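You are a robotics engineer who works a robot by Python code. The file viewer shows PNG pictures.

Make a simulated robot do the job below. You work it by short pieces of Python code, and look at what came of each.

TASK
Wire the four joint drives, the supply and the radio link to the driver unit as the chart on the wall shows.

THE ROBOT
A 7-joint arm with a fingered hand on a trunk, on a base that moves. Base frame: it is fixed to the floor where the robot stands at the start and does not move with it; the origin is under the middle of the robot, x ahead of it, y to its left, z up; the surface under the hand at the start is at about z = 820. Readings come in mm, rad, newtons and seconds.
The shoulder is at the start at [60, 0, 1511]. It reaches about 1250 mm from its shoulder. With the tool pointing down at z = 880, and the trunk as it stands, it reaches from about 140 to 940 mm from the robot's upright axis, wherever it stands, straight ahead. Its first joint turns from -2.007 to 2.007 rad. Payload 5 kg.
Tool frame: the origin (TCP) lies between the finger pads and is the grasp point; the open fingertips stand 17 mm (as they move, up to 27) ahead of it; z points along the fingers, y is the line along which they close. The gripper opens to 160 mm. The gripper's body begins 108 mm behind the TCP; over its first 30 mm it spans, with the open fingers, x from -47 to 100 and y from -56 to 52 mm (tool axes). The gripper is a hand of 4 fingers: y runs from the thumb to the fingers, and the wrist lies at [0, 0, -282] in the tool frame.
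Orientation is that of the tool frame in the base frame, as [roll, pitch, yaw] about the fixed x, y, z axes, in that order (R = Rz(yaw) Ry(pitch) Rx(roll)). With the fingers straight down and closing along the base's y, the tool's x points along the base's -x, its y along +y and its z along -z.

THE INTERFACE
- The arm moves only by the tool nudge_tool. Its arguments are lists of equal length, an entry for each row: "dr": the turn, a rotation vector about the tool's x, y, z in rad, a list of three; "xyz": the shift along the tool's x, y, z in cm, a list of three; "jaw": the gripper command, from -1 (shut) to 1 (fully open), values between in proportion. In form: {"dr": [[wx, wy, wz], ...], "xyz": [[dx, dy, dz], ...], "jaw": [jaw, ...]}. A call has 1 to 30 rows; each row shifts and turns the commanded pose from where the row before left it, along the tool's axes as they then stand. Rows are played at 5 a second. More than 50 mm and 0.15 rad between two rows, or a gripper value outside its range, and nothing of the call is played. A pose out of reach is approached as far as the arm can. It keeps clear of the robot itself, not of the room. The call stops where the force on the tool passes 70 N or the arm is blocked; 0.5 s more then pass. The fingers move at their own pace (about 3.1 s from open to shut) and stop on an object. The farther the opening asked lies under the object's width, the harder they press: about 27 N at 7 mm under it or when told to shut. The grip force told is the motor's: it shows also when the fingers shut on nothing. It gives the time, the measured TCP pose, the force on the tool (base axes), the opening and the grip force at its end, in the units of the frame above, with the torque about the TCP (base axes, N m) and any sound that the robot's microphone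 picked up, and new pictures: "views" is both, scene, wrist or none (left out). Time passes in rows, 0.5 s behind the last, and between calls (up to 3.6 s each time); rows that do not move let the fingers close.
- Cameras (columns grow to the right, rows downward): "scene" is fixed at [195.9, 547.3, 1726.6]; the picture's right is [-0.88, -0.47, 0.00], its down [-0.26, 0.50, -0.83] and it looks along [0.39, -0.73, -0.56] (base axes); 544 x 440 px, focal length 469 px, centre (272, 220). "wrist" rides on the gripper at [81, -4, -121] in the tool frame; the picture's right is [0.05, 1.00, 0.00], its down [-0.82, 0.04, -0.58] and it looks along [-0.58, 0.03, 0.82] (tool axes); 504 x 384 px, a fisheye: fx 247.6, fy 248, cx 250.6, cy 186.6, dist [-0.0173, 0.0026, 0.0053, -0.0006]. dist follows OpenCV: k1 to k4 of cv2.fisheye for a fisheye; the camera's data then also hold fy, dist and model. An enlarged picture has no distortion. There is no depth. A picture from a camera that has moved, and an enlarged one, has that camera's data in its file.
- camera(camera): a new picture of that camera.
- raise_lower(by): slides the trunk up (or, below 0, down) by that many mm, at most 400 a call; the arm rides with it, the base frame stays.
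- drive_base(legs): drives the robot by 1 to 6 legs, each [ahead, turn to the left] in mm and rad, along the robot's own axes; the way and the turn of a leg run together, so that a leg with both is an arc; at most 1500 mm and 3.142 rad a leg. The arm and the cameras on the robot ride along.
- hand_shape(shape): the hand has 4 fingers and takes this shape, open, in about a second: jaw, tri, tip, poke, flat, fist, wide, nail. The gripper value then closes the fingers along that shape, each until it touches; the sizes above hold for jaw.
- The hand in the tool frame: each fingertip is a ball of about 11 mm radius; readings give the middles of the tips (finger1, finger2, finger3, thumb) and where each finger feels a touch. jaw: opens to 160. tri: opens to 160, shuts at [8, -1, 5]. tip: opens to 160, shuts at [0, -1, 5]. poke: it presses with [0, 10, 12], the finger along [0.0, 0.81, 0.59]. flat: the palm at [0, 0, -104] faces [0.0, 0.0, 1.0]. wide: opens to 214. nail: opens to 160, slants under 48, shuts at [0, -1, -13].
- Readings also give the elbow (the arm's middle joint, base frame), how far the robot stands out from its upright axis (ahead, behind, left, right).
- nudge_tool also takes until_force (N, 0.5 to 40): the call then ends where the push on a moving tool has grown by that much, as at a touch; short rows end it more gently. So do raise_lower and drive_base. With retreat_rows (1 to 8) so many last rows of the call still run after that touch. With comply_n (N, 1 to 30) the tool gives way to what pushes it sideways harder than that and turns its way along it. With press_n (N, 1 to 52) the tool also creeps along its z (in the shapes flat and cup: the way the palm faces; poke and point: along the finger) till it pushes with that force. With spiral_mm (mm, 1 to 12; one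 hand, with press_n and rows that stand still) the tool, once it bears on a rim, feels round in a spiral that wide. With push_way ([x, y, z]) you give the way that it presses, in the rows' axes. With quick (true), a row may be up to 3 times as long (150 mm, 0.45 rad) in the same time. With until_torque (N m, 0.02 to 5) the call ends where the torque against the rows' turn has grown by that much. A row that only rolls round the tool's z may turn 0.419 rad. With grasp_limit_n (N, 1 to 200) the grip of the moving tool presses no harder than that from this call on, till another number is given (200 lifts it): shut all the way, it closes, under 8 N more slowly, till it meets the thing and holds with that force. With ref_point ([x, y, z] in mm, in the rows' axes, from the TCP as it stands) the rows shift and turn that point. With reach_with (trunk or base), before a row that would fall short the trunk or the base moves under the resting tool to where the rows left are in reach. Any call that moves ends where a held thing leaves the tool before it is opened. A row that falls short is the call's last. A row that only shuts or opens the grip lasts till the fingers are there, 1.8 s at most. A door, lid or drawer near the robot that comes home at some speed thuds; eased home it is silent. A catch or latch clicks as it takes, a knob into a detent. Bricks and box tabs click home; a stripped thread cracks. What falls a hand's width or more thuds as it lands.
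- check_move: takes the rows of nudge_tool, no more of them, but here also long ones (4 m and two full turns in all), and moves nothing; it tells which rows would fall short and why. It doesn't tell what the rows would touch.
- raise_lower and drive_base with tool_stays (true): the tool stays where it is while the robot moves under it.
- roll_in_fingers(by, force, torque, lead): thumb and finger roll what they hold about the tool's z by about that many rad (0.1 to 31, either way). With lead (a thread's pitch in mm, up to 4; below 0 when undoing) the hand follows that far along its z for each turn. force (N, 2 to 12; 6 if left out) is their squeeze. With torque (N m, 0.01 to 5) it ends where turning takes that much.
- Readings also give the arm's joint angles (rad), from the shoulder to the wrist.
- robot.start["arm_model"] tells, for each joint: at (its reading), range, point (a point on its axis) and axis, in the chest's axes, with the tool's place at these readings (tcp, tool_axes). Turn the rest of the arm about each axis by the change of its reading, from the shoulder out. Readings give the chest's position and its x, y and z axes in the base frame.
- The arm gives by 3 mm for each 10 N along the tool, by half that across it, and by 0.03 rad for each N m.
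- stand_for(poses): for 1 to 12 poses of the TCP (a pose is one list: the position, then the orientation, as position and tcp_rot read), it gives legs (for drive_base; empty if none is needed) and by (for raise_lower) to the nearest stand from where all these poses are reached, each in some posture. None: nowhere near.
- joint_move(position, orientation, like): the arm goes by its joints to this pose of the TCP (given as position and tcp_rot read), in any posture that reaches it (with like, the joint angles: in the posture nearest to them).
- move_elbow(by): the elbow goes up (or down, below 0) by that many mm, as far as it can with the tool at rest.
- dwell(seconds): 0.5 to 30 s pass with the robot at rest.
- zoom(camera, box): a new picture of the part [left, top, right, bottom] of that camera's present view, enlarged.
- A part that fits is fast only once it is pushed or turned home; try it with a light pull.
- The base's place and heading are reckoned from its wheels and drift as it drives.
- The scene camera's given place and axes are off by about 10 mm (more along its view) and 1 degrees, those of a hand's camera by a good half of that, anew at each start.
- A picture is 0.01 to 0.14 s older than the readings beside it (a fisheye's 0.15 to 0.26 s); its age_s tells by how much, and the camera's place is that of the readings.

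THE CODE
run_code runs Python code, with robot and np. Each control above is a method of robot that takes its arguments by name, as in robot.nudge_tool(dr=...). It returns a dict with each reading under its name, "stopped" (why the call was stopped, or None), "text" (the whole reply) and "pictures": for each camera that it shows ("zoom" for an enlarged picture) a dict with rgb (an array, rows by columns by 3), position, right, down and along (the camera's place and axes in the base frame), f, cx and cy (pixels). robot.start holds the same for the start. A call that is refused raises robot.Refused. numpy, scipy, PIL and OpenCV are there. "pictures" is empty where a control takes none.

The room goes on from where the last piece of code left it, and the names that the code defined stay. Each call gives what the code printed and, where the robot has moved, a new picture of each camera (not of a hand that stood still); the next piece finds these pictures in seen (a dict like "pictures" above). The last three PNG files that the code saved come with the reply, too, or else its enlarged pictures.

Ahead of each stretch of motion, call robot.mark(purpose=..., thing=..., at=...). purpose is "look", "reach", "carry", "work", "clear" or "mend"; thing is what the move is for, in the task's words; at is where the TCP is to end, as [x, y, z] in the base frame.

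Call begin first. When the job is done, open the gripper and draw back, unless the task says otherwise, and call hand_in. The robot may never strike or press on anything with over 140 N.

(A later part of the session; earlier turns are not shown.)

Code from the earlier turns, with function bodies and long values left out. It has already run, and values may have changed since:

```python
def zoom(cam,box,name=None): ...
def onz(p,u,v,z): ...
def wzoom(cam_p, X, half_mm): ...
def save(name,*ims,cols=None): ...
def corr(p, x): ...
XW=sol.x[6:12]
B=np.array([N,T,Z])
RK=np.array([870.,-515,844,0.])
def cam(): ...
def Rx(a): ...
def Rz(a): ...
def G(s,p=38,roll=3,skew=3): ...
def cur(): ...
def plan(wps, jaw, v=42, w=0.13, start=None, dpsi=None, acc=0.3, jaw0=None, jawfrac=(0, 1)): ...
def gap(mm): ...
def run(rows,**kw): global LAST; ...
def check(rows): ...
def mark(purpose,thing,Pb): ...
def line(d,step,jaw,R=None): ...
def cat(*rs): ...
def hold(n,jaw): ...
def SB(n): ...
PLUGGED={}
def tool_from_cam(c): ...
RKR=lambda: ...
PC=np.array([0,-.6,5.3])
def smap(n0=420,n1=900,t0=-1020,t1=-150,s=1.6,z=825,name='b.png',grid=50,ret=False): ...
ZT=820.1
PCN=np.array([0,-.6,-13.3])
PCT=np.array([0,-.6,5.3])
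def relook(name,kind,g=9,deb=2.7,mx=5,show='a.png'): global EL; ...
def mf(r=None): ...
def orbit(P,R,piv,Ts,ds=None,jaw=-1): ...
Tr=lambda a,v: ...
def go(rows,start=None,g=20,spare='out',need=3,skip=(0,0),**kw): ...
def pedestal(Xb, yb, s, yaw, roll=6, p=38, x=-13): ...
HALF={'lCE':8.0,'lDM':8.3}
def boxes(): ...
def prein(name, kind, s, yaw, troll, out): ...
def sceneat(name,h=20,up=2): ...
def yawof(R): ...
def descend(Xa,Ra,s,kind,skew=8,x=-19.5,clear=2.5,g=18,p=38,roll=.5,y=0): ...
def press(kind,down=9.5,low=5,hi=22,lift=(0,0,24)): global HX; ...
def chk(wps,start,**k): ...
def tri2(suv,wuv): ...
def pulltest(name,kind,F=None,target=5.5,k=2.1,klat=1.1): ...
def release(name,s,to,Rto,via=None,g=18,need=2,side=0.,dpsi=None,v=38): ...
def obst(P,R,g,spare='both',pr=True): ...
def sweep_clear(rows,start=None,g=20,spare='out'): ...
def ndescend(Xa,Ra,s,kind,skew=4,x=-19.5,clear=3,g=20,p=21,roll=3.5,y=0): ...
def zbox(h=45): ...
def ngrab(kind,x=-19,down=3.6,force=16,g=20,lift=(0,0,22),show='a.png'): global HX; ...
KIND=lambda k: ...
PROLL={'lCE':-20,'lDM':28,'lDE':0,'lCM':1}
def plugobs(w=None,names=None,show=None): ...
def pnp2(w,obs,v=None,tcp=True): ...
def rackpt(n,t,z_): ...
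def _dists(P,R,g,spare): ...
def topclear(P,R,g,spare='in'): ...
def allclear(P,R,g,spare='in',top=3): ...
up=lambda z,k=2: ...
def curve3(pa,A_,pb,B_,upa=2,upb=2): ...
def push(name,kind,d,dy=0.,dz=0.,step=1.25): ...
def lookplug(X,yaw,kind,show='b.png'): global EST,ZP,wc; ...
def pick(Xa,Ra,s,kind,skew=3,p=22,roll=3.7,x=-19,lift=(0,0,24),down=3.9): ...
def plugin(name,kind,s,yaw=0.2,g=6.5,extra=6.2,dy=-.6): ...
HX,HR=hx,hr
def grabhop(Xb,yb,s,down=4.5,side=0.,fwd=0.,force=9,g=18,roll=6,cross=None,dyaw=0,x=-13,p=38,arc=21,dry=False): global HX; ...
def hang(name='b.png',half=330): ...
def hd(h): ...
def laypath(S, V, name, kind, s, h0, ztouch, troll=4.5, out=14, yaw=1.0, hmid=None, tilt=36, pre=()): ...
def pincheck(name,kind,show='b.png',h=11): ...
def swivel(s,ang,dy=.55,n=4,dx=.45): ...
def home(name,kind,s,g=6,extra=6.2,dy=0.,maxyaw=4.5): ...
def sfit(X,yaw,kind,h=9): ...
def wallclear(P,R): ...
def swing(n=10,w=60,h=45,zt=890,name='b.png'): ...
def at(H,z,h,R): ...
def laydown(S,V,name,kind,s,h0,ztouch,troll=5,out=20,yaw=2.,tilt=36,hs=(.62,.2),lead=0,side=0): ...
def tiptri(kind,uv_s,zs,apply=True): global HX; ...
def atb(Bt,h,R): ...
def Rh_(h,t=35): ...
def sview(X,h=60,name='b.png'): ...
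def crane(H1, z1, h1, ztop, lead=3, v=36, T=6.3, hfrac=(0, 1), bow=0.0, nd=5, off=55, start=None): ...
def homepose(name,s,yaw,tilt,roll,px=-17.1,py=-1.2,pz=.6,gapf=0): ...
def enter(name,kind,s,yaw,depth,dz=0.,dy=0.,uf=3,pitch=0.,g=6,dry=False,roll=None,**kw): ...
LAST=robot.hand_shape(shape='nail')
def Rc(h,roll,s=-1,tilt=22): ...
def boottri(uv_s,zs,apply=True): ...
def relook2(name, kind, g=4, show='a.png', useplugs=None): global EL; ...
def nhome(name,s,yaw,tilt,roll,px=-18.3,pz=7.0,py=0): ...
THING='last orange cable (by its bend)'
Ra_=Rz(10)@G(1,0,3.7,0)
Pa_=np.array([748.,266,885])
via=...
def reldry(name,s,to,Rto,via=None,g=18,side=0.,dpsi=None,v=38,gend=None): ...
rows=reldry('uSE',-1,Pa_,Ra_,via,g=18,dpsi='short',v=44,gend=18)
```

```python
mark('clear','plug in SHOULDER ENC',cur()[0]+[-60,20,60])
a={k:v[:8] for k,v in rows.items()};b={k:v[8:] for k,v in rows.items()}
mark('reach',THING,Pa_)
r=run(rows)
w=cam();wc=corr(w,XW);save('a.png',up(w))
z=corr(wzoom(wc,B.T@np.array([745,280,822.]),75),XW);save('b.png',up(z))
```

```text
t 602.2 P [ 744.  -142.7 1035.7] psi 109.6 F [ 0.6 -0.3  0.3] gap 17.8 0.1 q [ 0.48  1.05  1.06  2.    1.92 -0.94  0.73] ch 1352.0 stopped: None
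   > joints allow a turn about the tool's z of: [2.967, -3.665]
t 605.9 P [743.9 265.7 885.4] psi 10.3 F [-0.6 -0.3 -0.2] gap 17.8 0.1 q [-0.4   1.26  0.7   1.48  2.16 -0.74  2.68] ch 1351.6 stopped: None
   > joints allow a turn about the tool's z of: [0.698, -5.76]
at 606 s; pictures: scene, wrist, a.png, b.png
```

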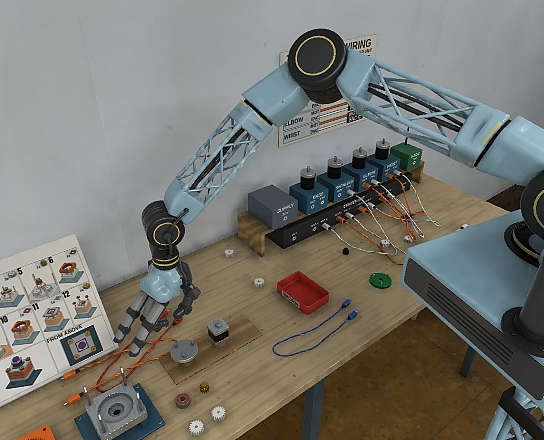

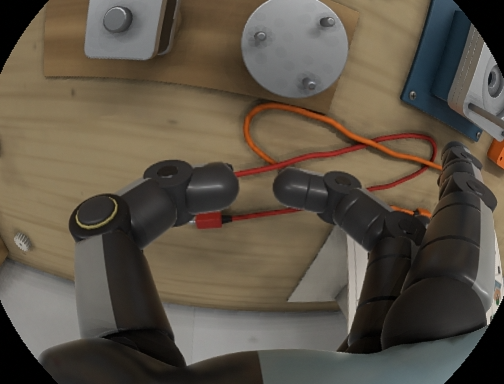

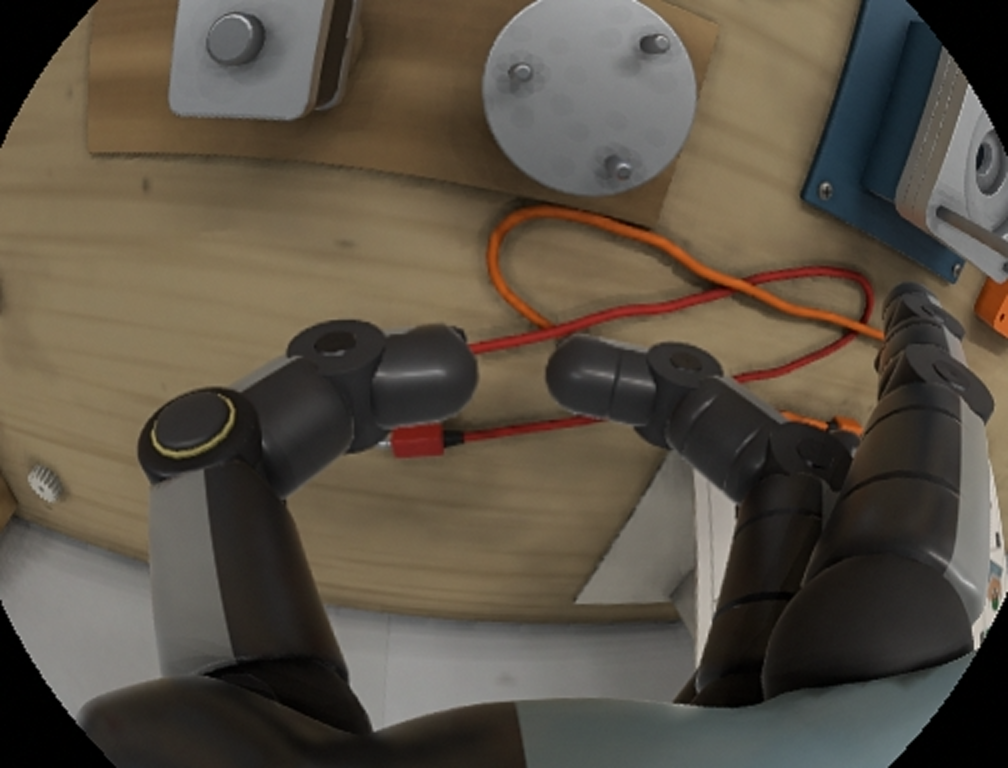

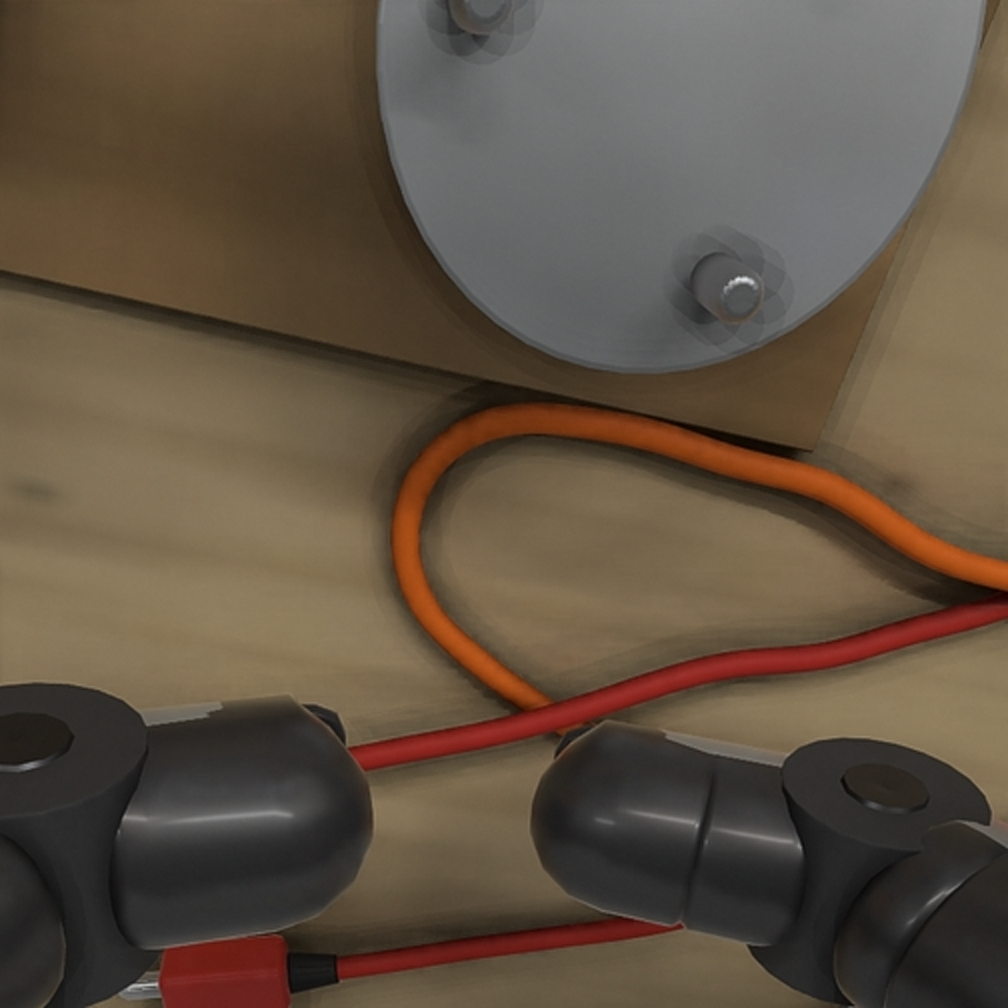

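```python
EST=tool_from_cam(wc);print(EST[0],cur()[0])
pts=[(820,482),(700,450),(600,423),(530,417),(470,430),(425,470),(407,520),(407,560),(420,600),(445,635),(490,675),(535,705)]
CP=np.array([B@onz(z,u/2,v/2,822.4) for u,v in pts]);print(np.round(CP[:,:2],1).tolist())
print('red',[np.round((B@onz(z,u/2,v/2,825))[:2]).tolist() for u,v in[(370,757),(560,715),(720,668),(840,652),(1000,608)]])
print('board edge',[np.round((B@onz(z,u/2,v/2,824))[:2]).tolist() for u,v in[(10,272),(500,382),(810,448)]])
```

```text
[744.8 267.6 886.4] [743.9 265.7 885.4]
[[720.0, 330.6], [719.1, 309.1], [718.4, 291.9], [719.7, 280.7], [723.6, 272.0], [731.2, 266.5], [739.9, 265.5], [746.6, 267.0], [753.2, 270.7], [758.8, 276.4], [764.9, 286.2], [769.3, 295.8]]
red [[784.0, 268.0], [769.0, 300.0], [754.0, 326.0], [747.0, 346.0], [734.0, 370.0]]
board edge [[715.0, 203.0], [715.0, 274.0], [715.0, 326.0]]
at 606 s; pictures: none, as the robot has not moved
```

```python
Rn=Rz(11)@G(1,0,3.5,0);Pn=np.array([744.,266.3,ZT+3.0+3])-Rn@np.array([0,.2,0]);Pn[2]=ZT-2.3+5
mark('reach',THING,Pn-[0,0,5])
rows=plan([(Pn+[0,0,20],Rn),(Pn,Rn)],gap(15),start=EST,v=20)
sweep_clear(rows,EST,15,'out');r=run(rows)
z=corr(zoom('wrist',[170,110,330,240]),XW);save('a.png',up(z));P,R=tool_from_cam(z);print(P,allclear(P,R,15,'out'))
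```

```text
path clearance [61, 51, 35, 19, 8, 3] things min -2 at row 1
t 607.6 P [742.9 265.3 823.4] psi 10.8 F [-0.6 -0.9  0.4] gap 14.9 0.1 q [-0.44  1.35  0.66  1.42  2.12 -0.69  2.69] ch 1351.5 stopped: None
   > joints allow a turn about the tool's z of: [0.698, -5.76]
[743.5 264.6 823.1] th/table 3.5, f2nail/table 5.3, thnail/table 5.7
at 608 s; pictures: scene, wrist, a.png
```

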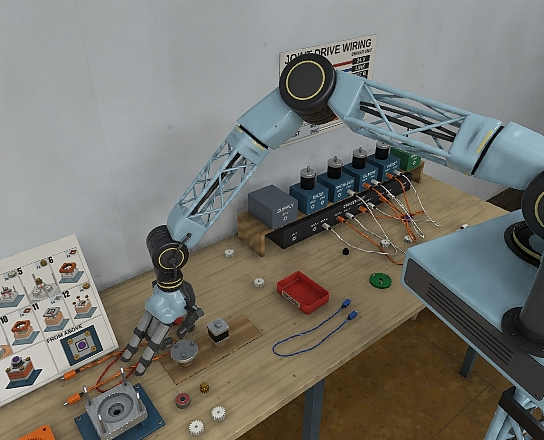

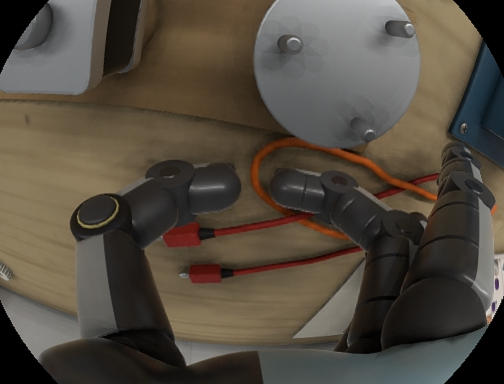

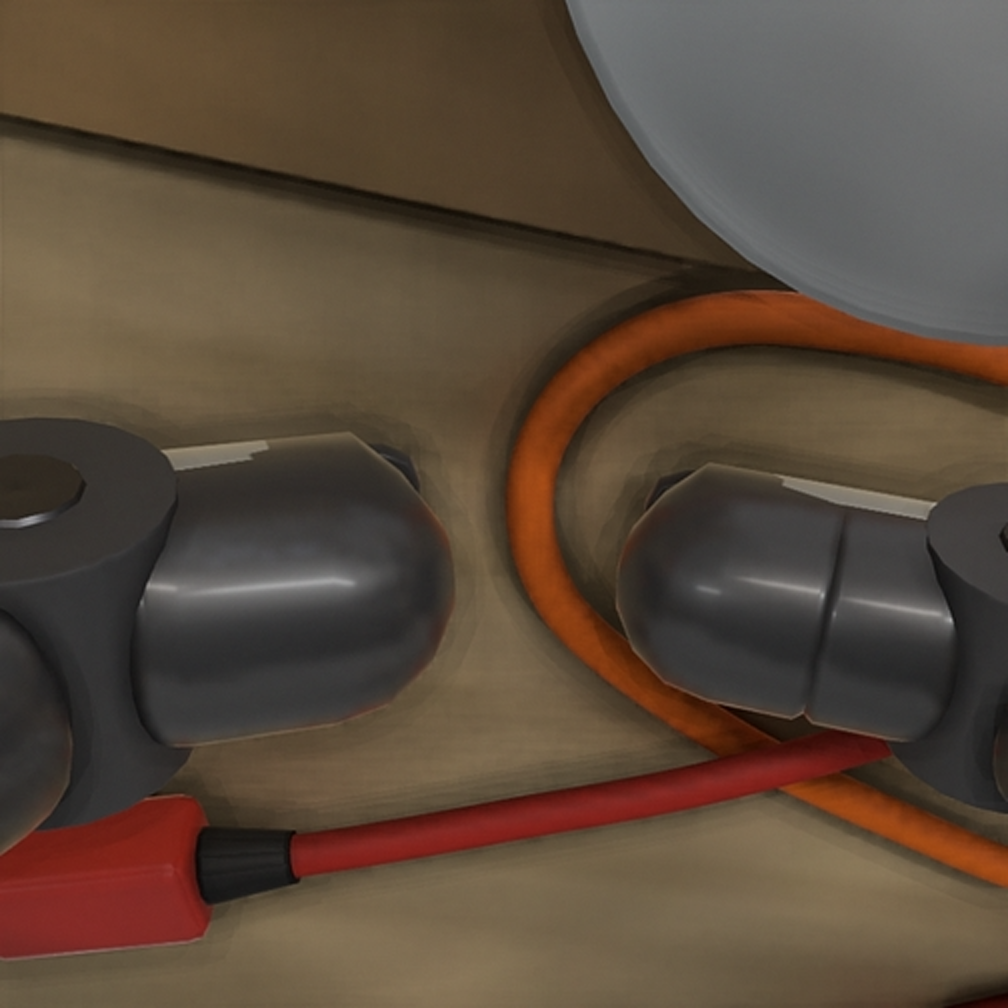

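```python
P0,R0=cur()
r=run(line([0,.6,-8],2,gap(15),R0),until_force=3);mf()
r=run(hold(3,-1),grasp_limit_n=6,press_n=3);mf();print(r['fingertips'])
mark('carry',THING,cur()[0]+[5,-10,32])
r=run(line([4,-8,32],8,-1,R0),grasp_limit_n=14)
z=corr(zoom('wrist',[170,110,330,240]),XW);save('a.png',up(z));print(r['fingertips'],r.get('touch'))
sview([760,330,850],h=60)
```

```text
t 609.0 P [744.2 265.2 820.1] psi 10.8 F [-0.9 -0.1  2.3] gap 15.0 0.0 q [-0.44  1.36  0.65  1.42  2.11 -0.69  2.69] ch 1351.5 stopped: stopped in row 5: the force on the tool changed by as much as was asked; the commanded pose now lies on the row's line, as far along as the tool got
   > touch: [-, -, -, [-0.1, -20.8, -2.1]]
   > joints allow a turn about the tool's z of: [0.698, -5.76]
   > stopped in row 5: the force on the tool changed by as much as was asked; the commanded pose now lies on the row's line, as far along as the tool got
   mean F (bench) [-0.8 -0.1  2.3]
t 610.7 P [743.  265.4 820.7] psi 10.8 F [-0.6 -0.4  3.8] gap 0.2 6.2 q [-0.44  1.35  0.65  1.42  2.11 -0.69  2.69] ch 1351.5 stopped: None
   > mean force: [-0.67, 0.25, 2.89]
   > touch: [-, -, -, [0.0, -12.1, -1.9]]
   > joints allow a turn about the tool's z of: [0.698, -5.76]
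   mean F (bench) [-0.7 -0.1  2.9]
[[30.2, 116.6, -8.7], [-0.1, 8.3, -10.7], [-30.2, 116.7, -7.9], [0.8, -11.1, -13.7]]
t 612.3 P [747.5 256.8 850.8] psi 10.8 F [-0.7  0.1 -0.2] gap 0.2 13.5 q [-0.41  1.31  0.67  1.46  2.13 -0.71  2.68] ch 1351.5 stopped: None
   > joints allow a turn about the tool's z of: [0.698, -5.76]
[[30.1, 95.4, 4.0], [-0.1, 8.3, -10.7], [-29.6, 105.0, 0.8], [0.2, -12.3, -12.3]] None
at 612 s; pictures: scene, wrist, a.png, b.png
```

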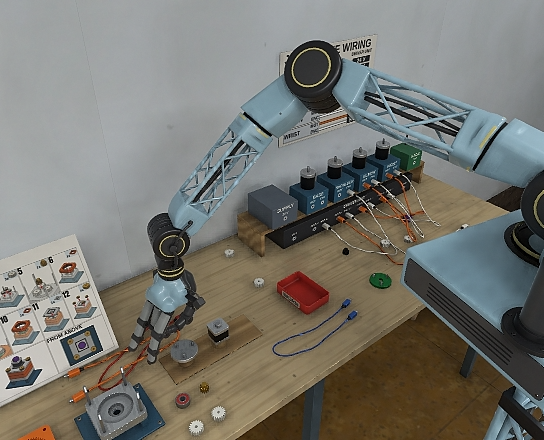

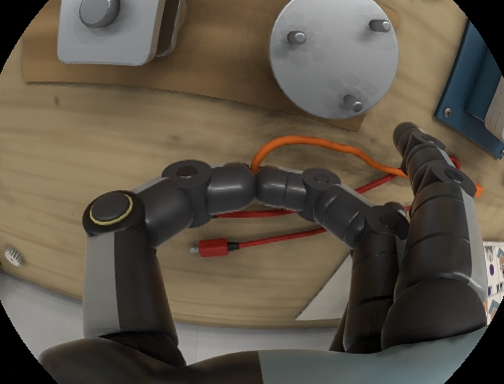

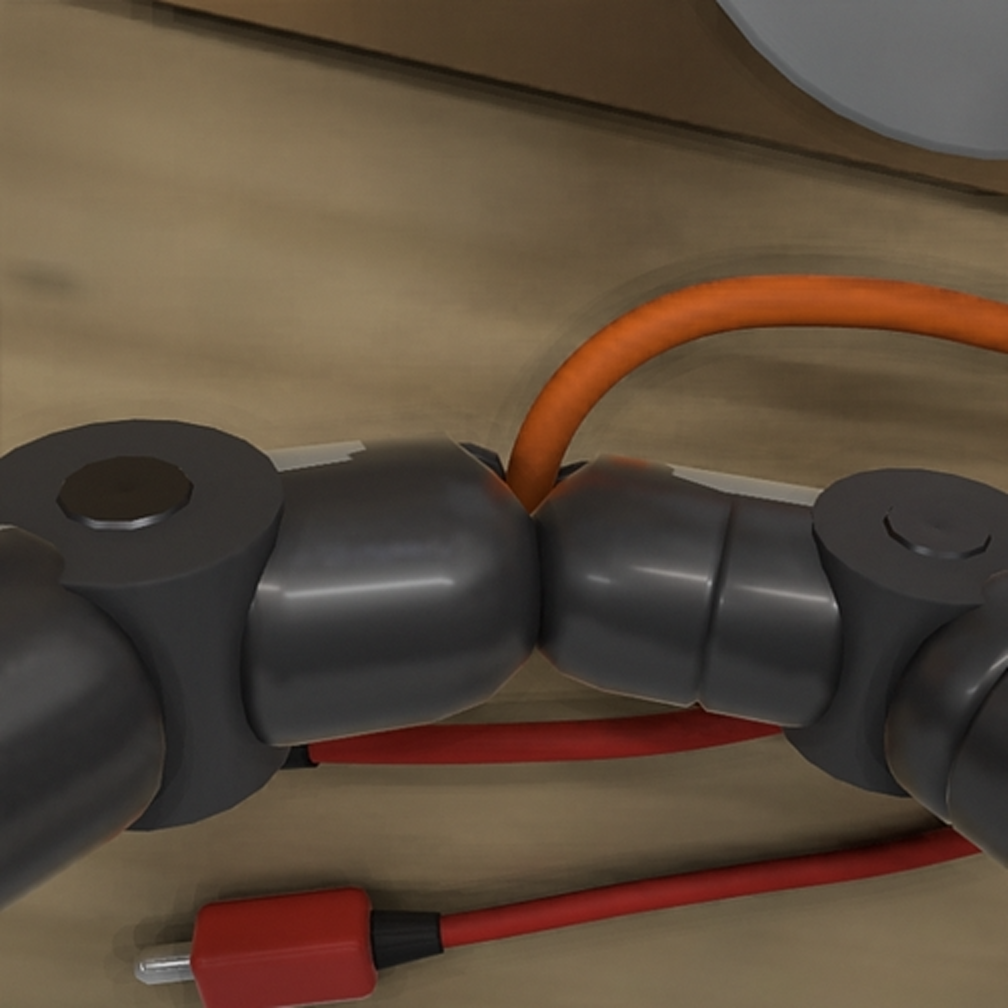

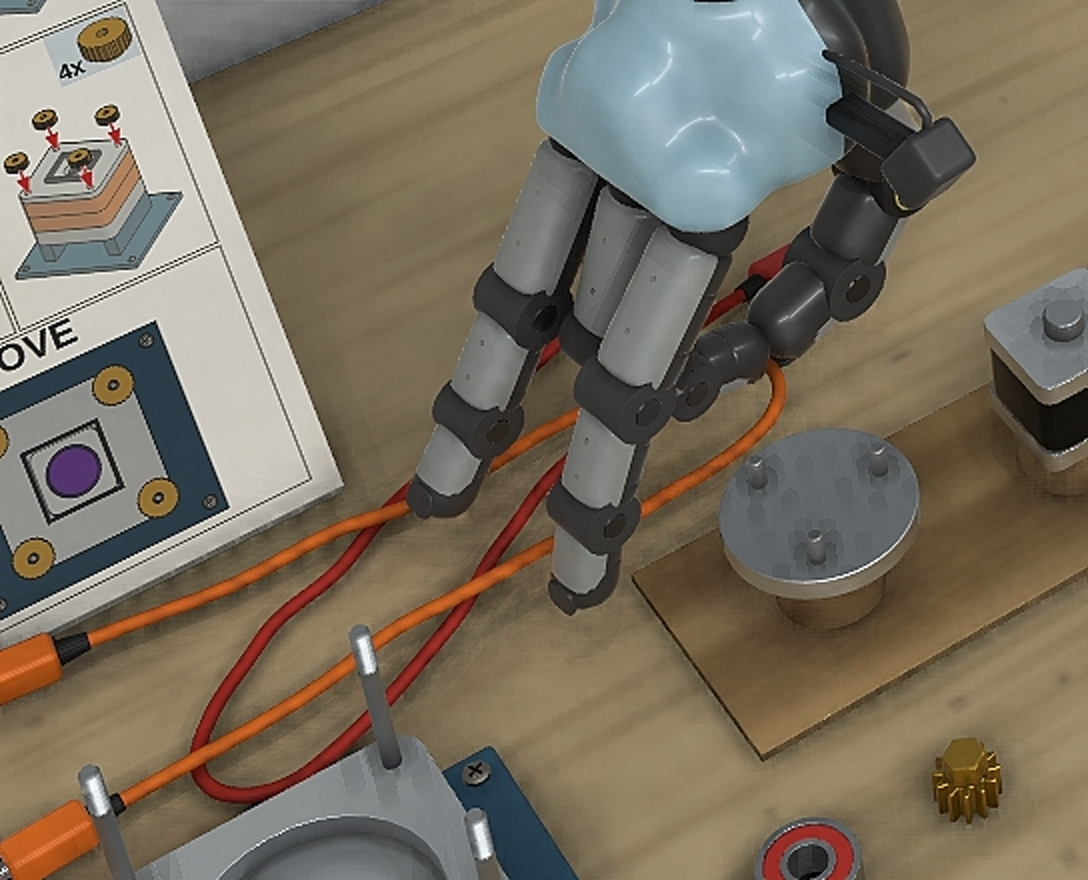

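```python
P0,R0=cur();Rd=Rz(0)@G(1,0,0,0)
wps=[(np.array([757.,160,885]),None),(np.array([765.,60,945]),None),(np.array([772.,10,1000]),Rd)]
rows=plan(wps,-1,v=17,acc=.25,dpsi='short');mark('carry',THING,wps[-1][0])
r=go(rows,g=2,spare='in',need=-5,grasp_limit_n=16)
smap(640,960,-100,480,s=1.8,z=825,name='a.png');sview([780,180,880],h=80)
```

```text
path clearance [22, 24, 27, 32, 37, 43, 48, 55, 61, 69, 76, 84, 93, 102, 112, 122, 134, 143, 141, 140, 139] things min 7 at row 4
t 616.9 P [ 771.    10.6 1000.1] psi 0.0 F [ 0.1 -0.  -0.7] gap 0.2 16.6 q [-0.02  0.96  0.69  1.83  2.22 -0.72  2.63] ch 1351.5 stopped: None
   > joints allow a turn about the tool's z of: [0.873, -5.76]
at 617 s; pictures: scene, wrist, a.png, b.png
```

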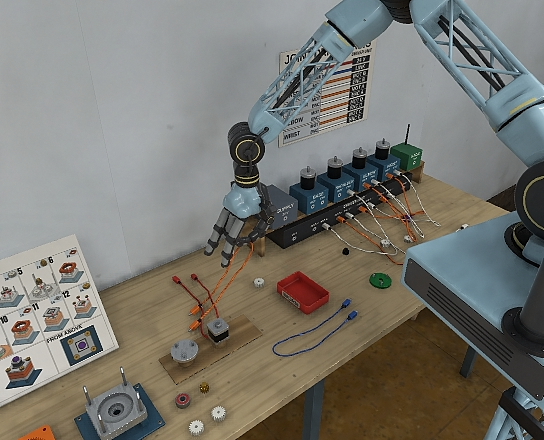

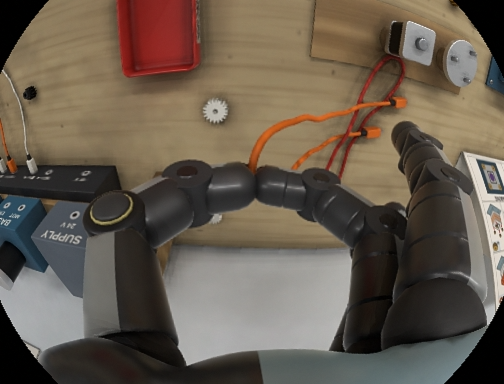

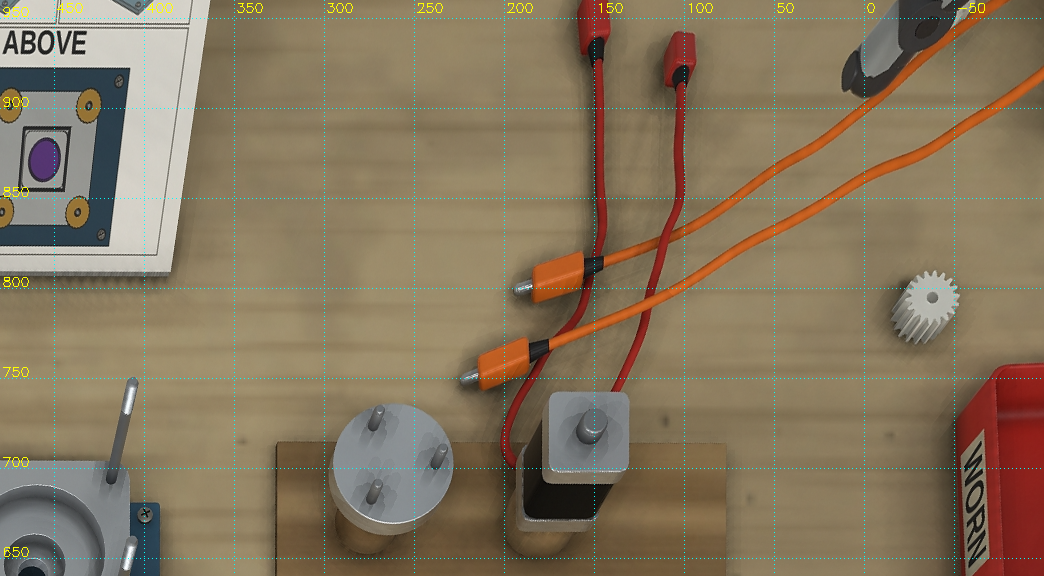

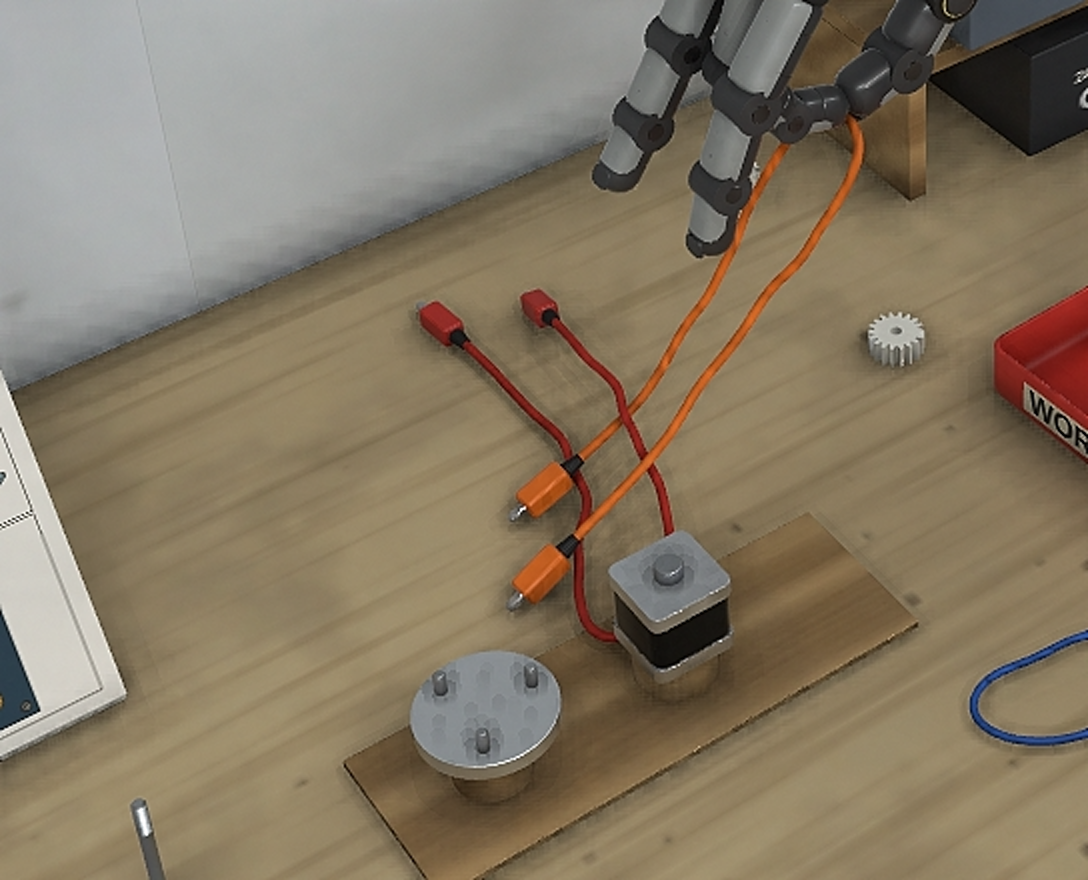

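```python
P0,R0=cur()
wps=[(np.array([773.,85,1062]),None),(np.array([775.,165,1098]),None),(np.array([776.,200,1112]),R0)]
rows=plan(wps,-1,v=20,acc=.25,dpsi='short');mark('carry',THING,wps[-1][0])
r=go(rows,g=2,spare='in',need=-5,grasp_limit_n=16)
sview([790,180,940],h=85,name='a.png');w=cam();wc=corr(w,XW);save('b.png',up(w))
```

```text
path clearance [144, 151, 162, 177, 192, 193, 193, 192, 192, 192, 191, 191, 191, 190, 190] things min 75 at row 14
t 620.4 P [ 775.7  200.3 1112.3] psi 0.1 F [ 0.4  0.2 -0.2] gap 0.2 15.8 q [-0.26  0.93  0.81  1.57  2.37 -0.98  2.69] ch 1351.3 stopped: None
   > joints allow a turn about the tool's z of: [0.524, -5.934]
at 622 s; pictures: scene, wrist, a.png, b.png
```

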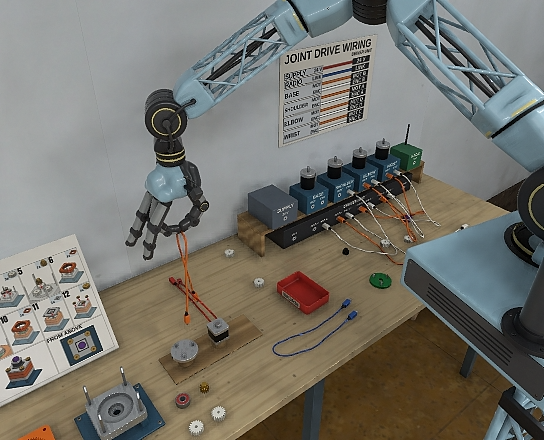

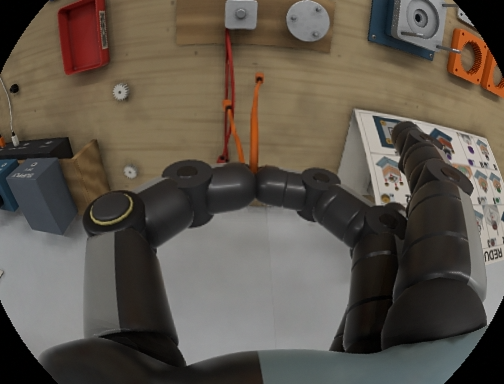

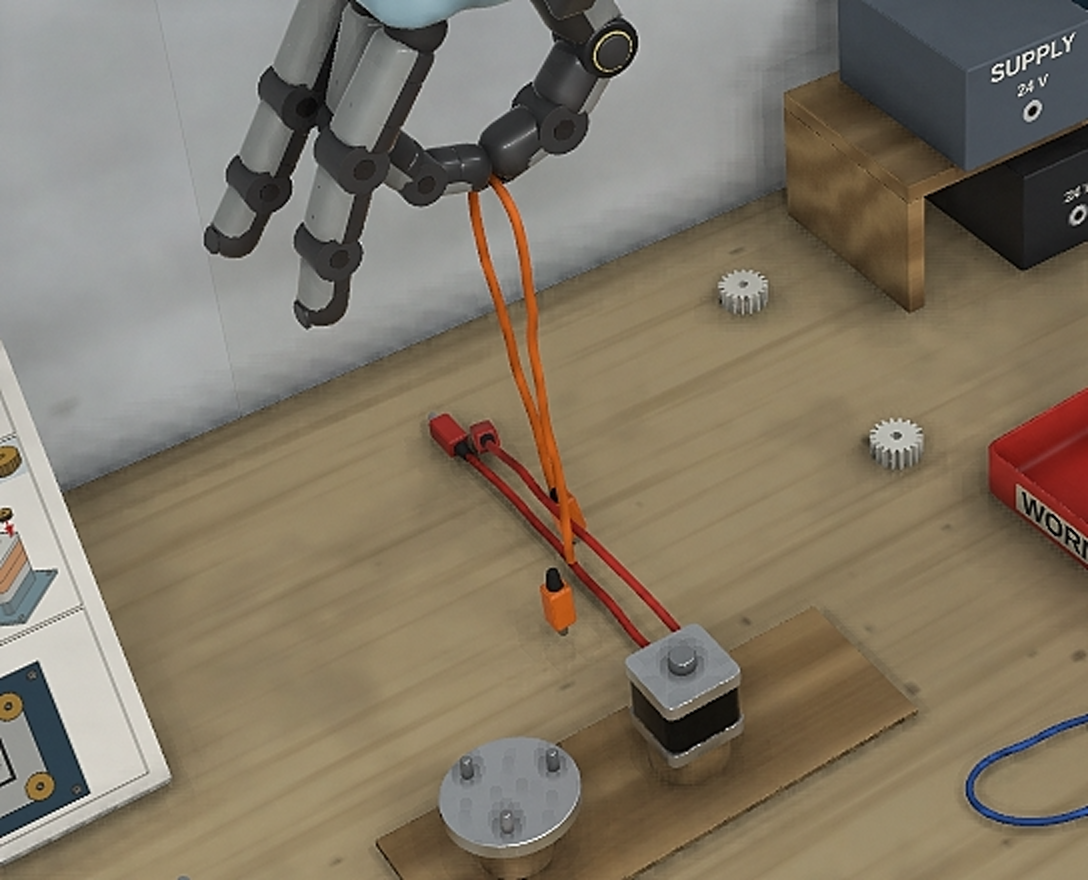

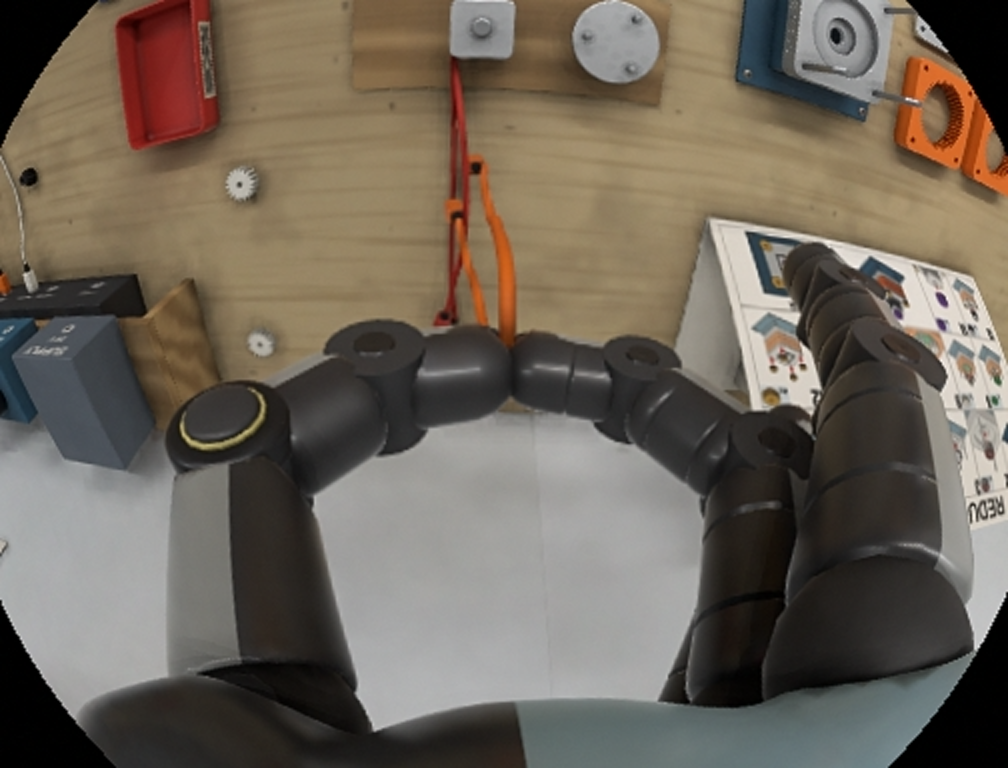

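```python
z=sview([800,170,850],h=28,name='a.png');w=cam();wc=corr(w,XW);z2=corr(wzoom(wc,B.T@np.array([800,170,850.]),110),XW);save('b.png',up(z2))
```

```text
at 628 s; pictures: a.png, b.png
```

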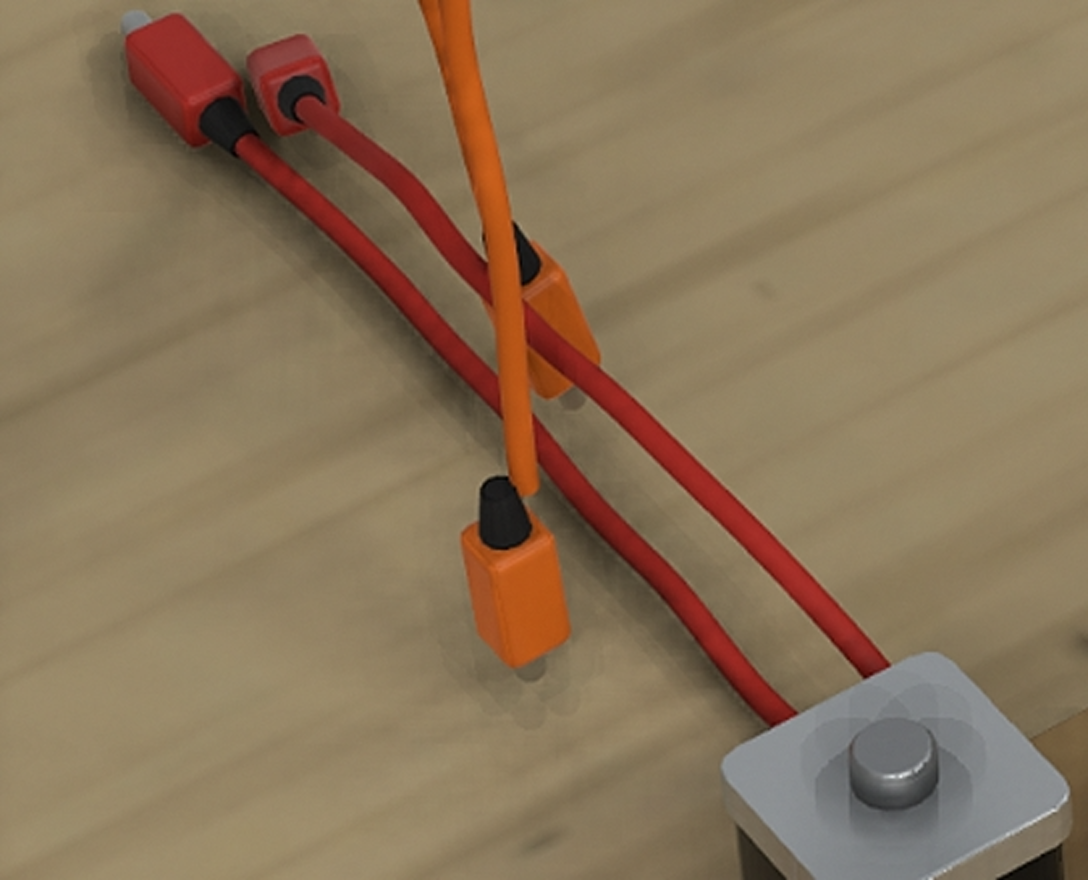

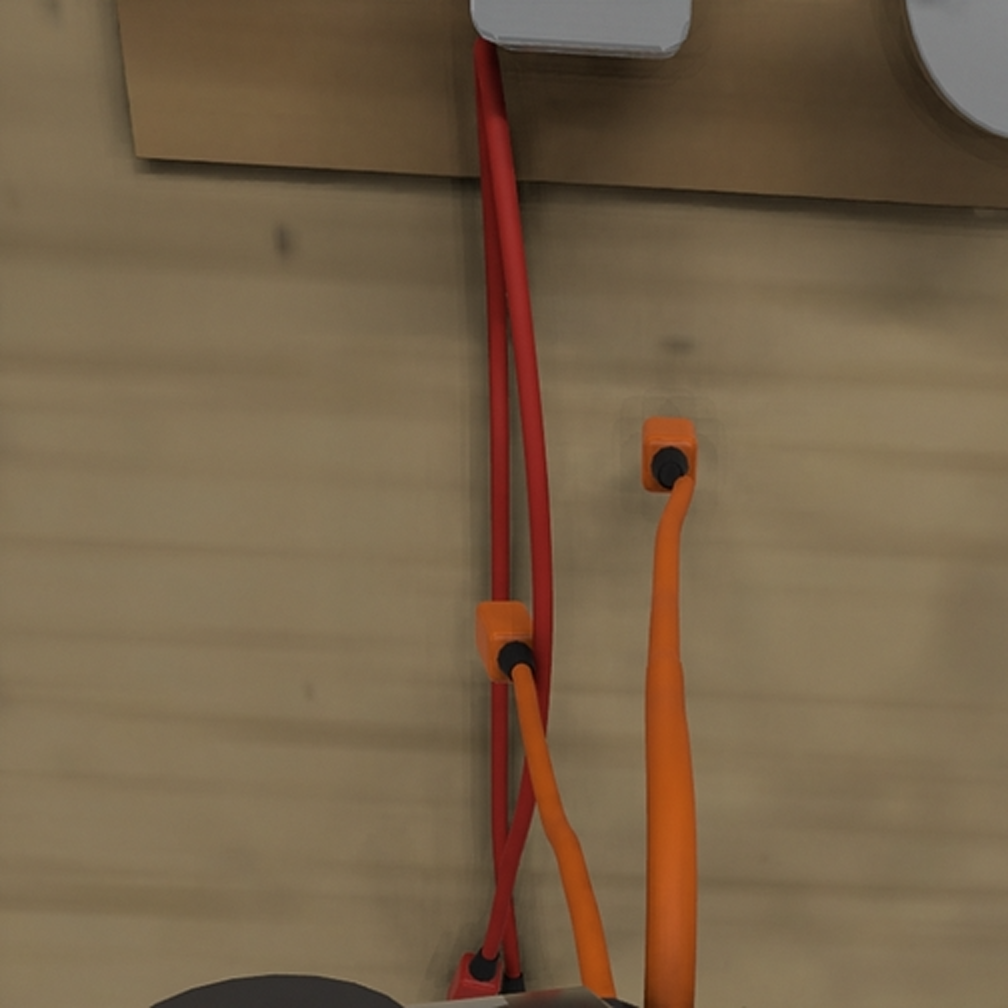

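```python
P0,R0=cur()
wps=[(np.array([782.,178,1175]),R0)]
rows=plan(wps,-1,v=24,acc=.5,dpsi='short');mark('carry',THING,wps[-1][0])
r=go(rows,g=2,spare='in',need=-5,grasp_limit_n=16)
z=sview([800,170,880],h=45,name='a.png');w=cam();wc=corr(w,XW);z2=corr(wzoom(wc,B.T@np.array([800,170,850.]),150),XW);save('b.png',up(z2))
```

```text
path clearance [190, 188, 186, 185] things min 79 at row 0
t 630.0 P [ 783.1  177.5 1176.6] psi 0.1 F [ 0.   0.2 -0.3] gap 0.2 15.9 q [-0.19  0.85  0.86  1.58  2.42 -1.05  2.63] ch 1351.3 stopped: None
   > joints allow a turn about the tool's z of: [0.524, -5.934]
at 632 s; pictures: scene, wrist, a.png, b.png
```

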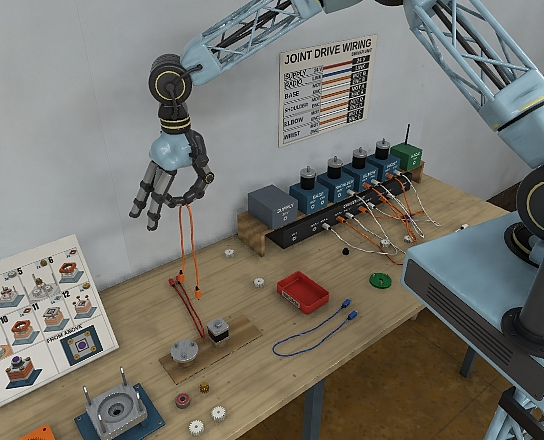

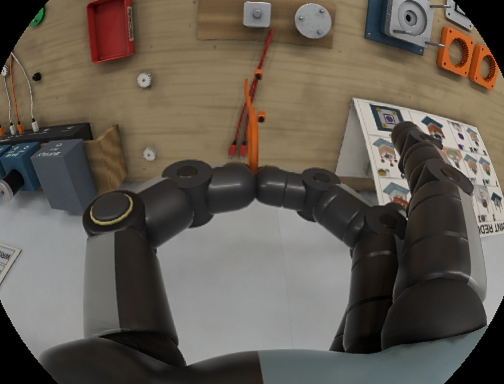

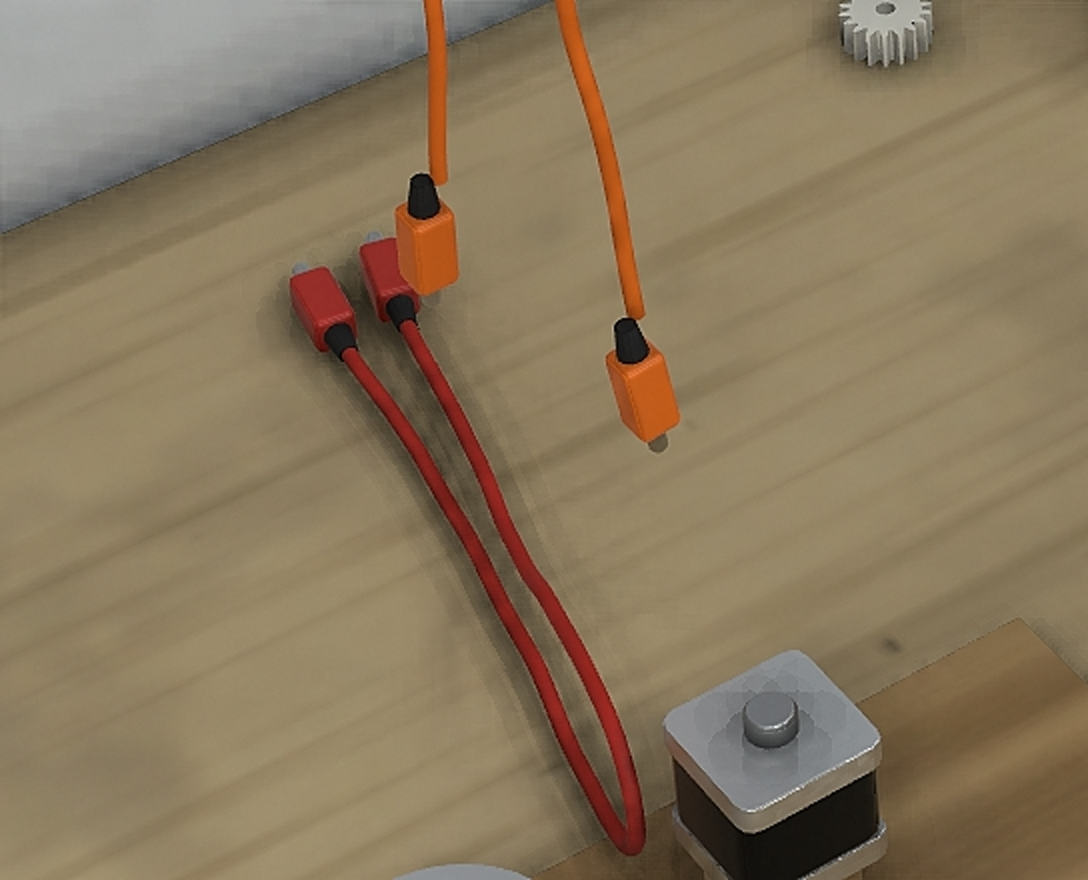

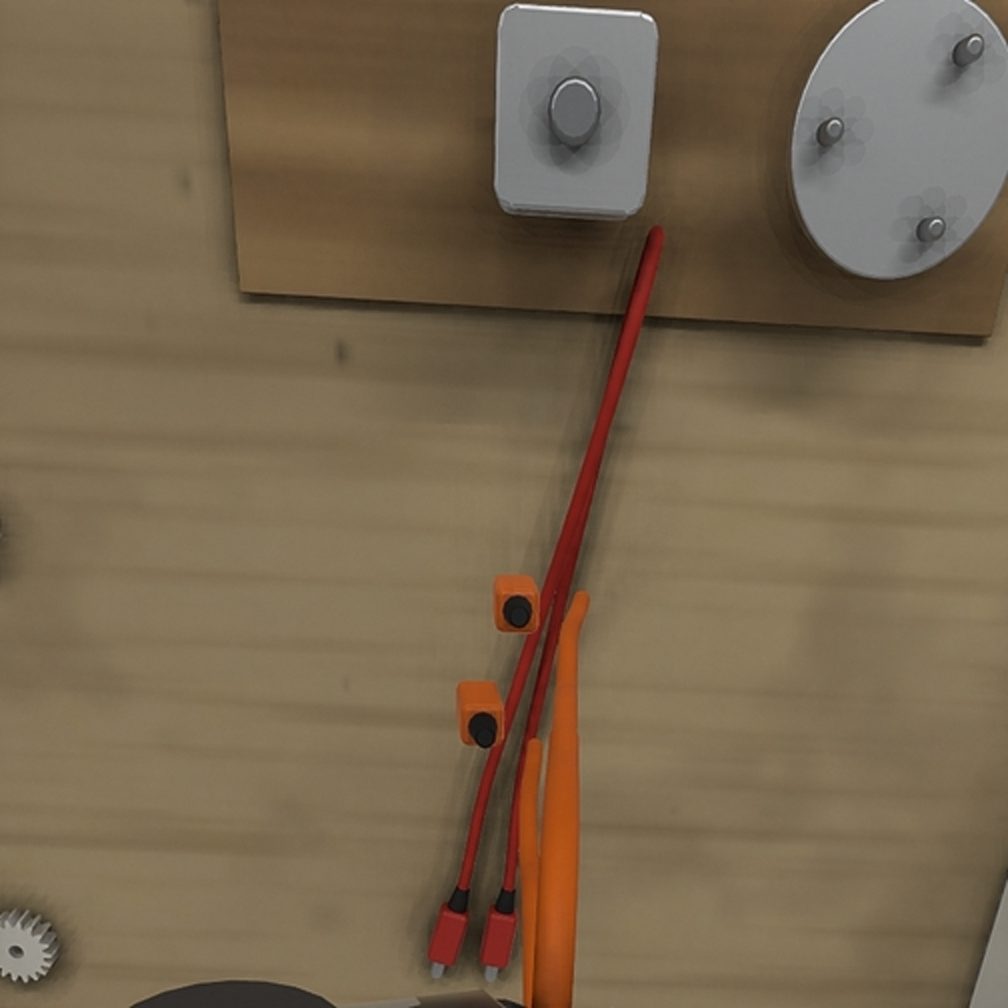

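```python
P0,R0=cur()
a=plan([(np.array([815.,255,1170]),None),(np.array([845.,325,1125]),R0)],-1,v=26,acc=1/5.2,dpsi='short')
b=line([0,0,-45],7.5,-1,R0);mark('carry',THING,[845,325,1080])
r=go(cat(a,b),g=2,spare='in',need=-5,grasp_limit_n=16)
z=sview([845,325,900],h=60,name='a.png');w=cam();wc=corr(w,XW);z2=corr(wzoom(wc,B.T@np.array([845,320,850.]),130),XW);save('b.png',up(z2))
```

```text
path clearance [182, 179, 173, 166, 156, 147, 138, 132, 127, 124, 123, 123, 123, 123, 123, 123, 123] things min -50 at row 12
NOT RUN
at 635 s; pictures: scene, wrist, a.png, b.png
```

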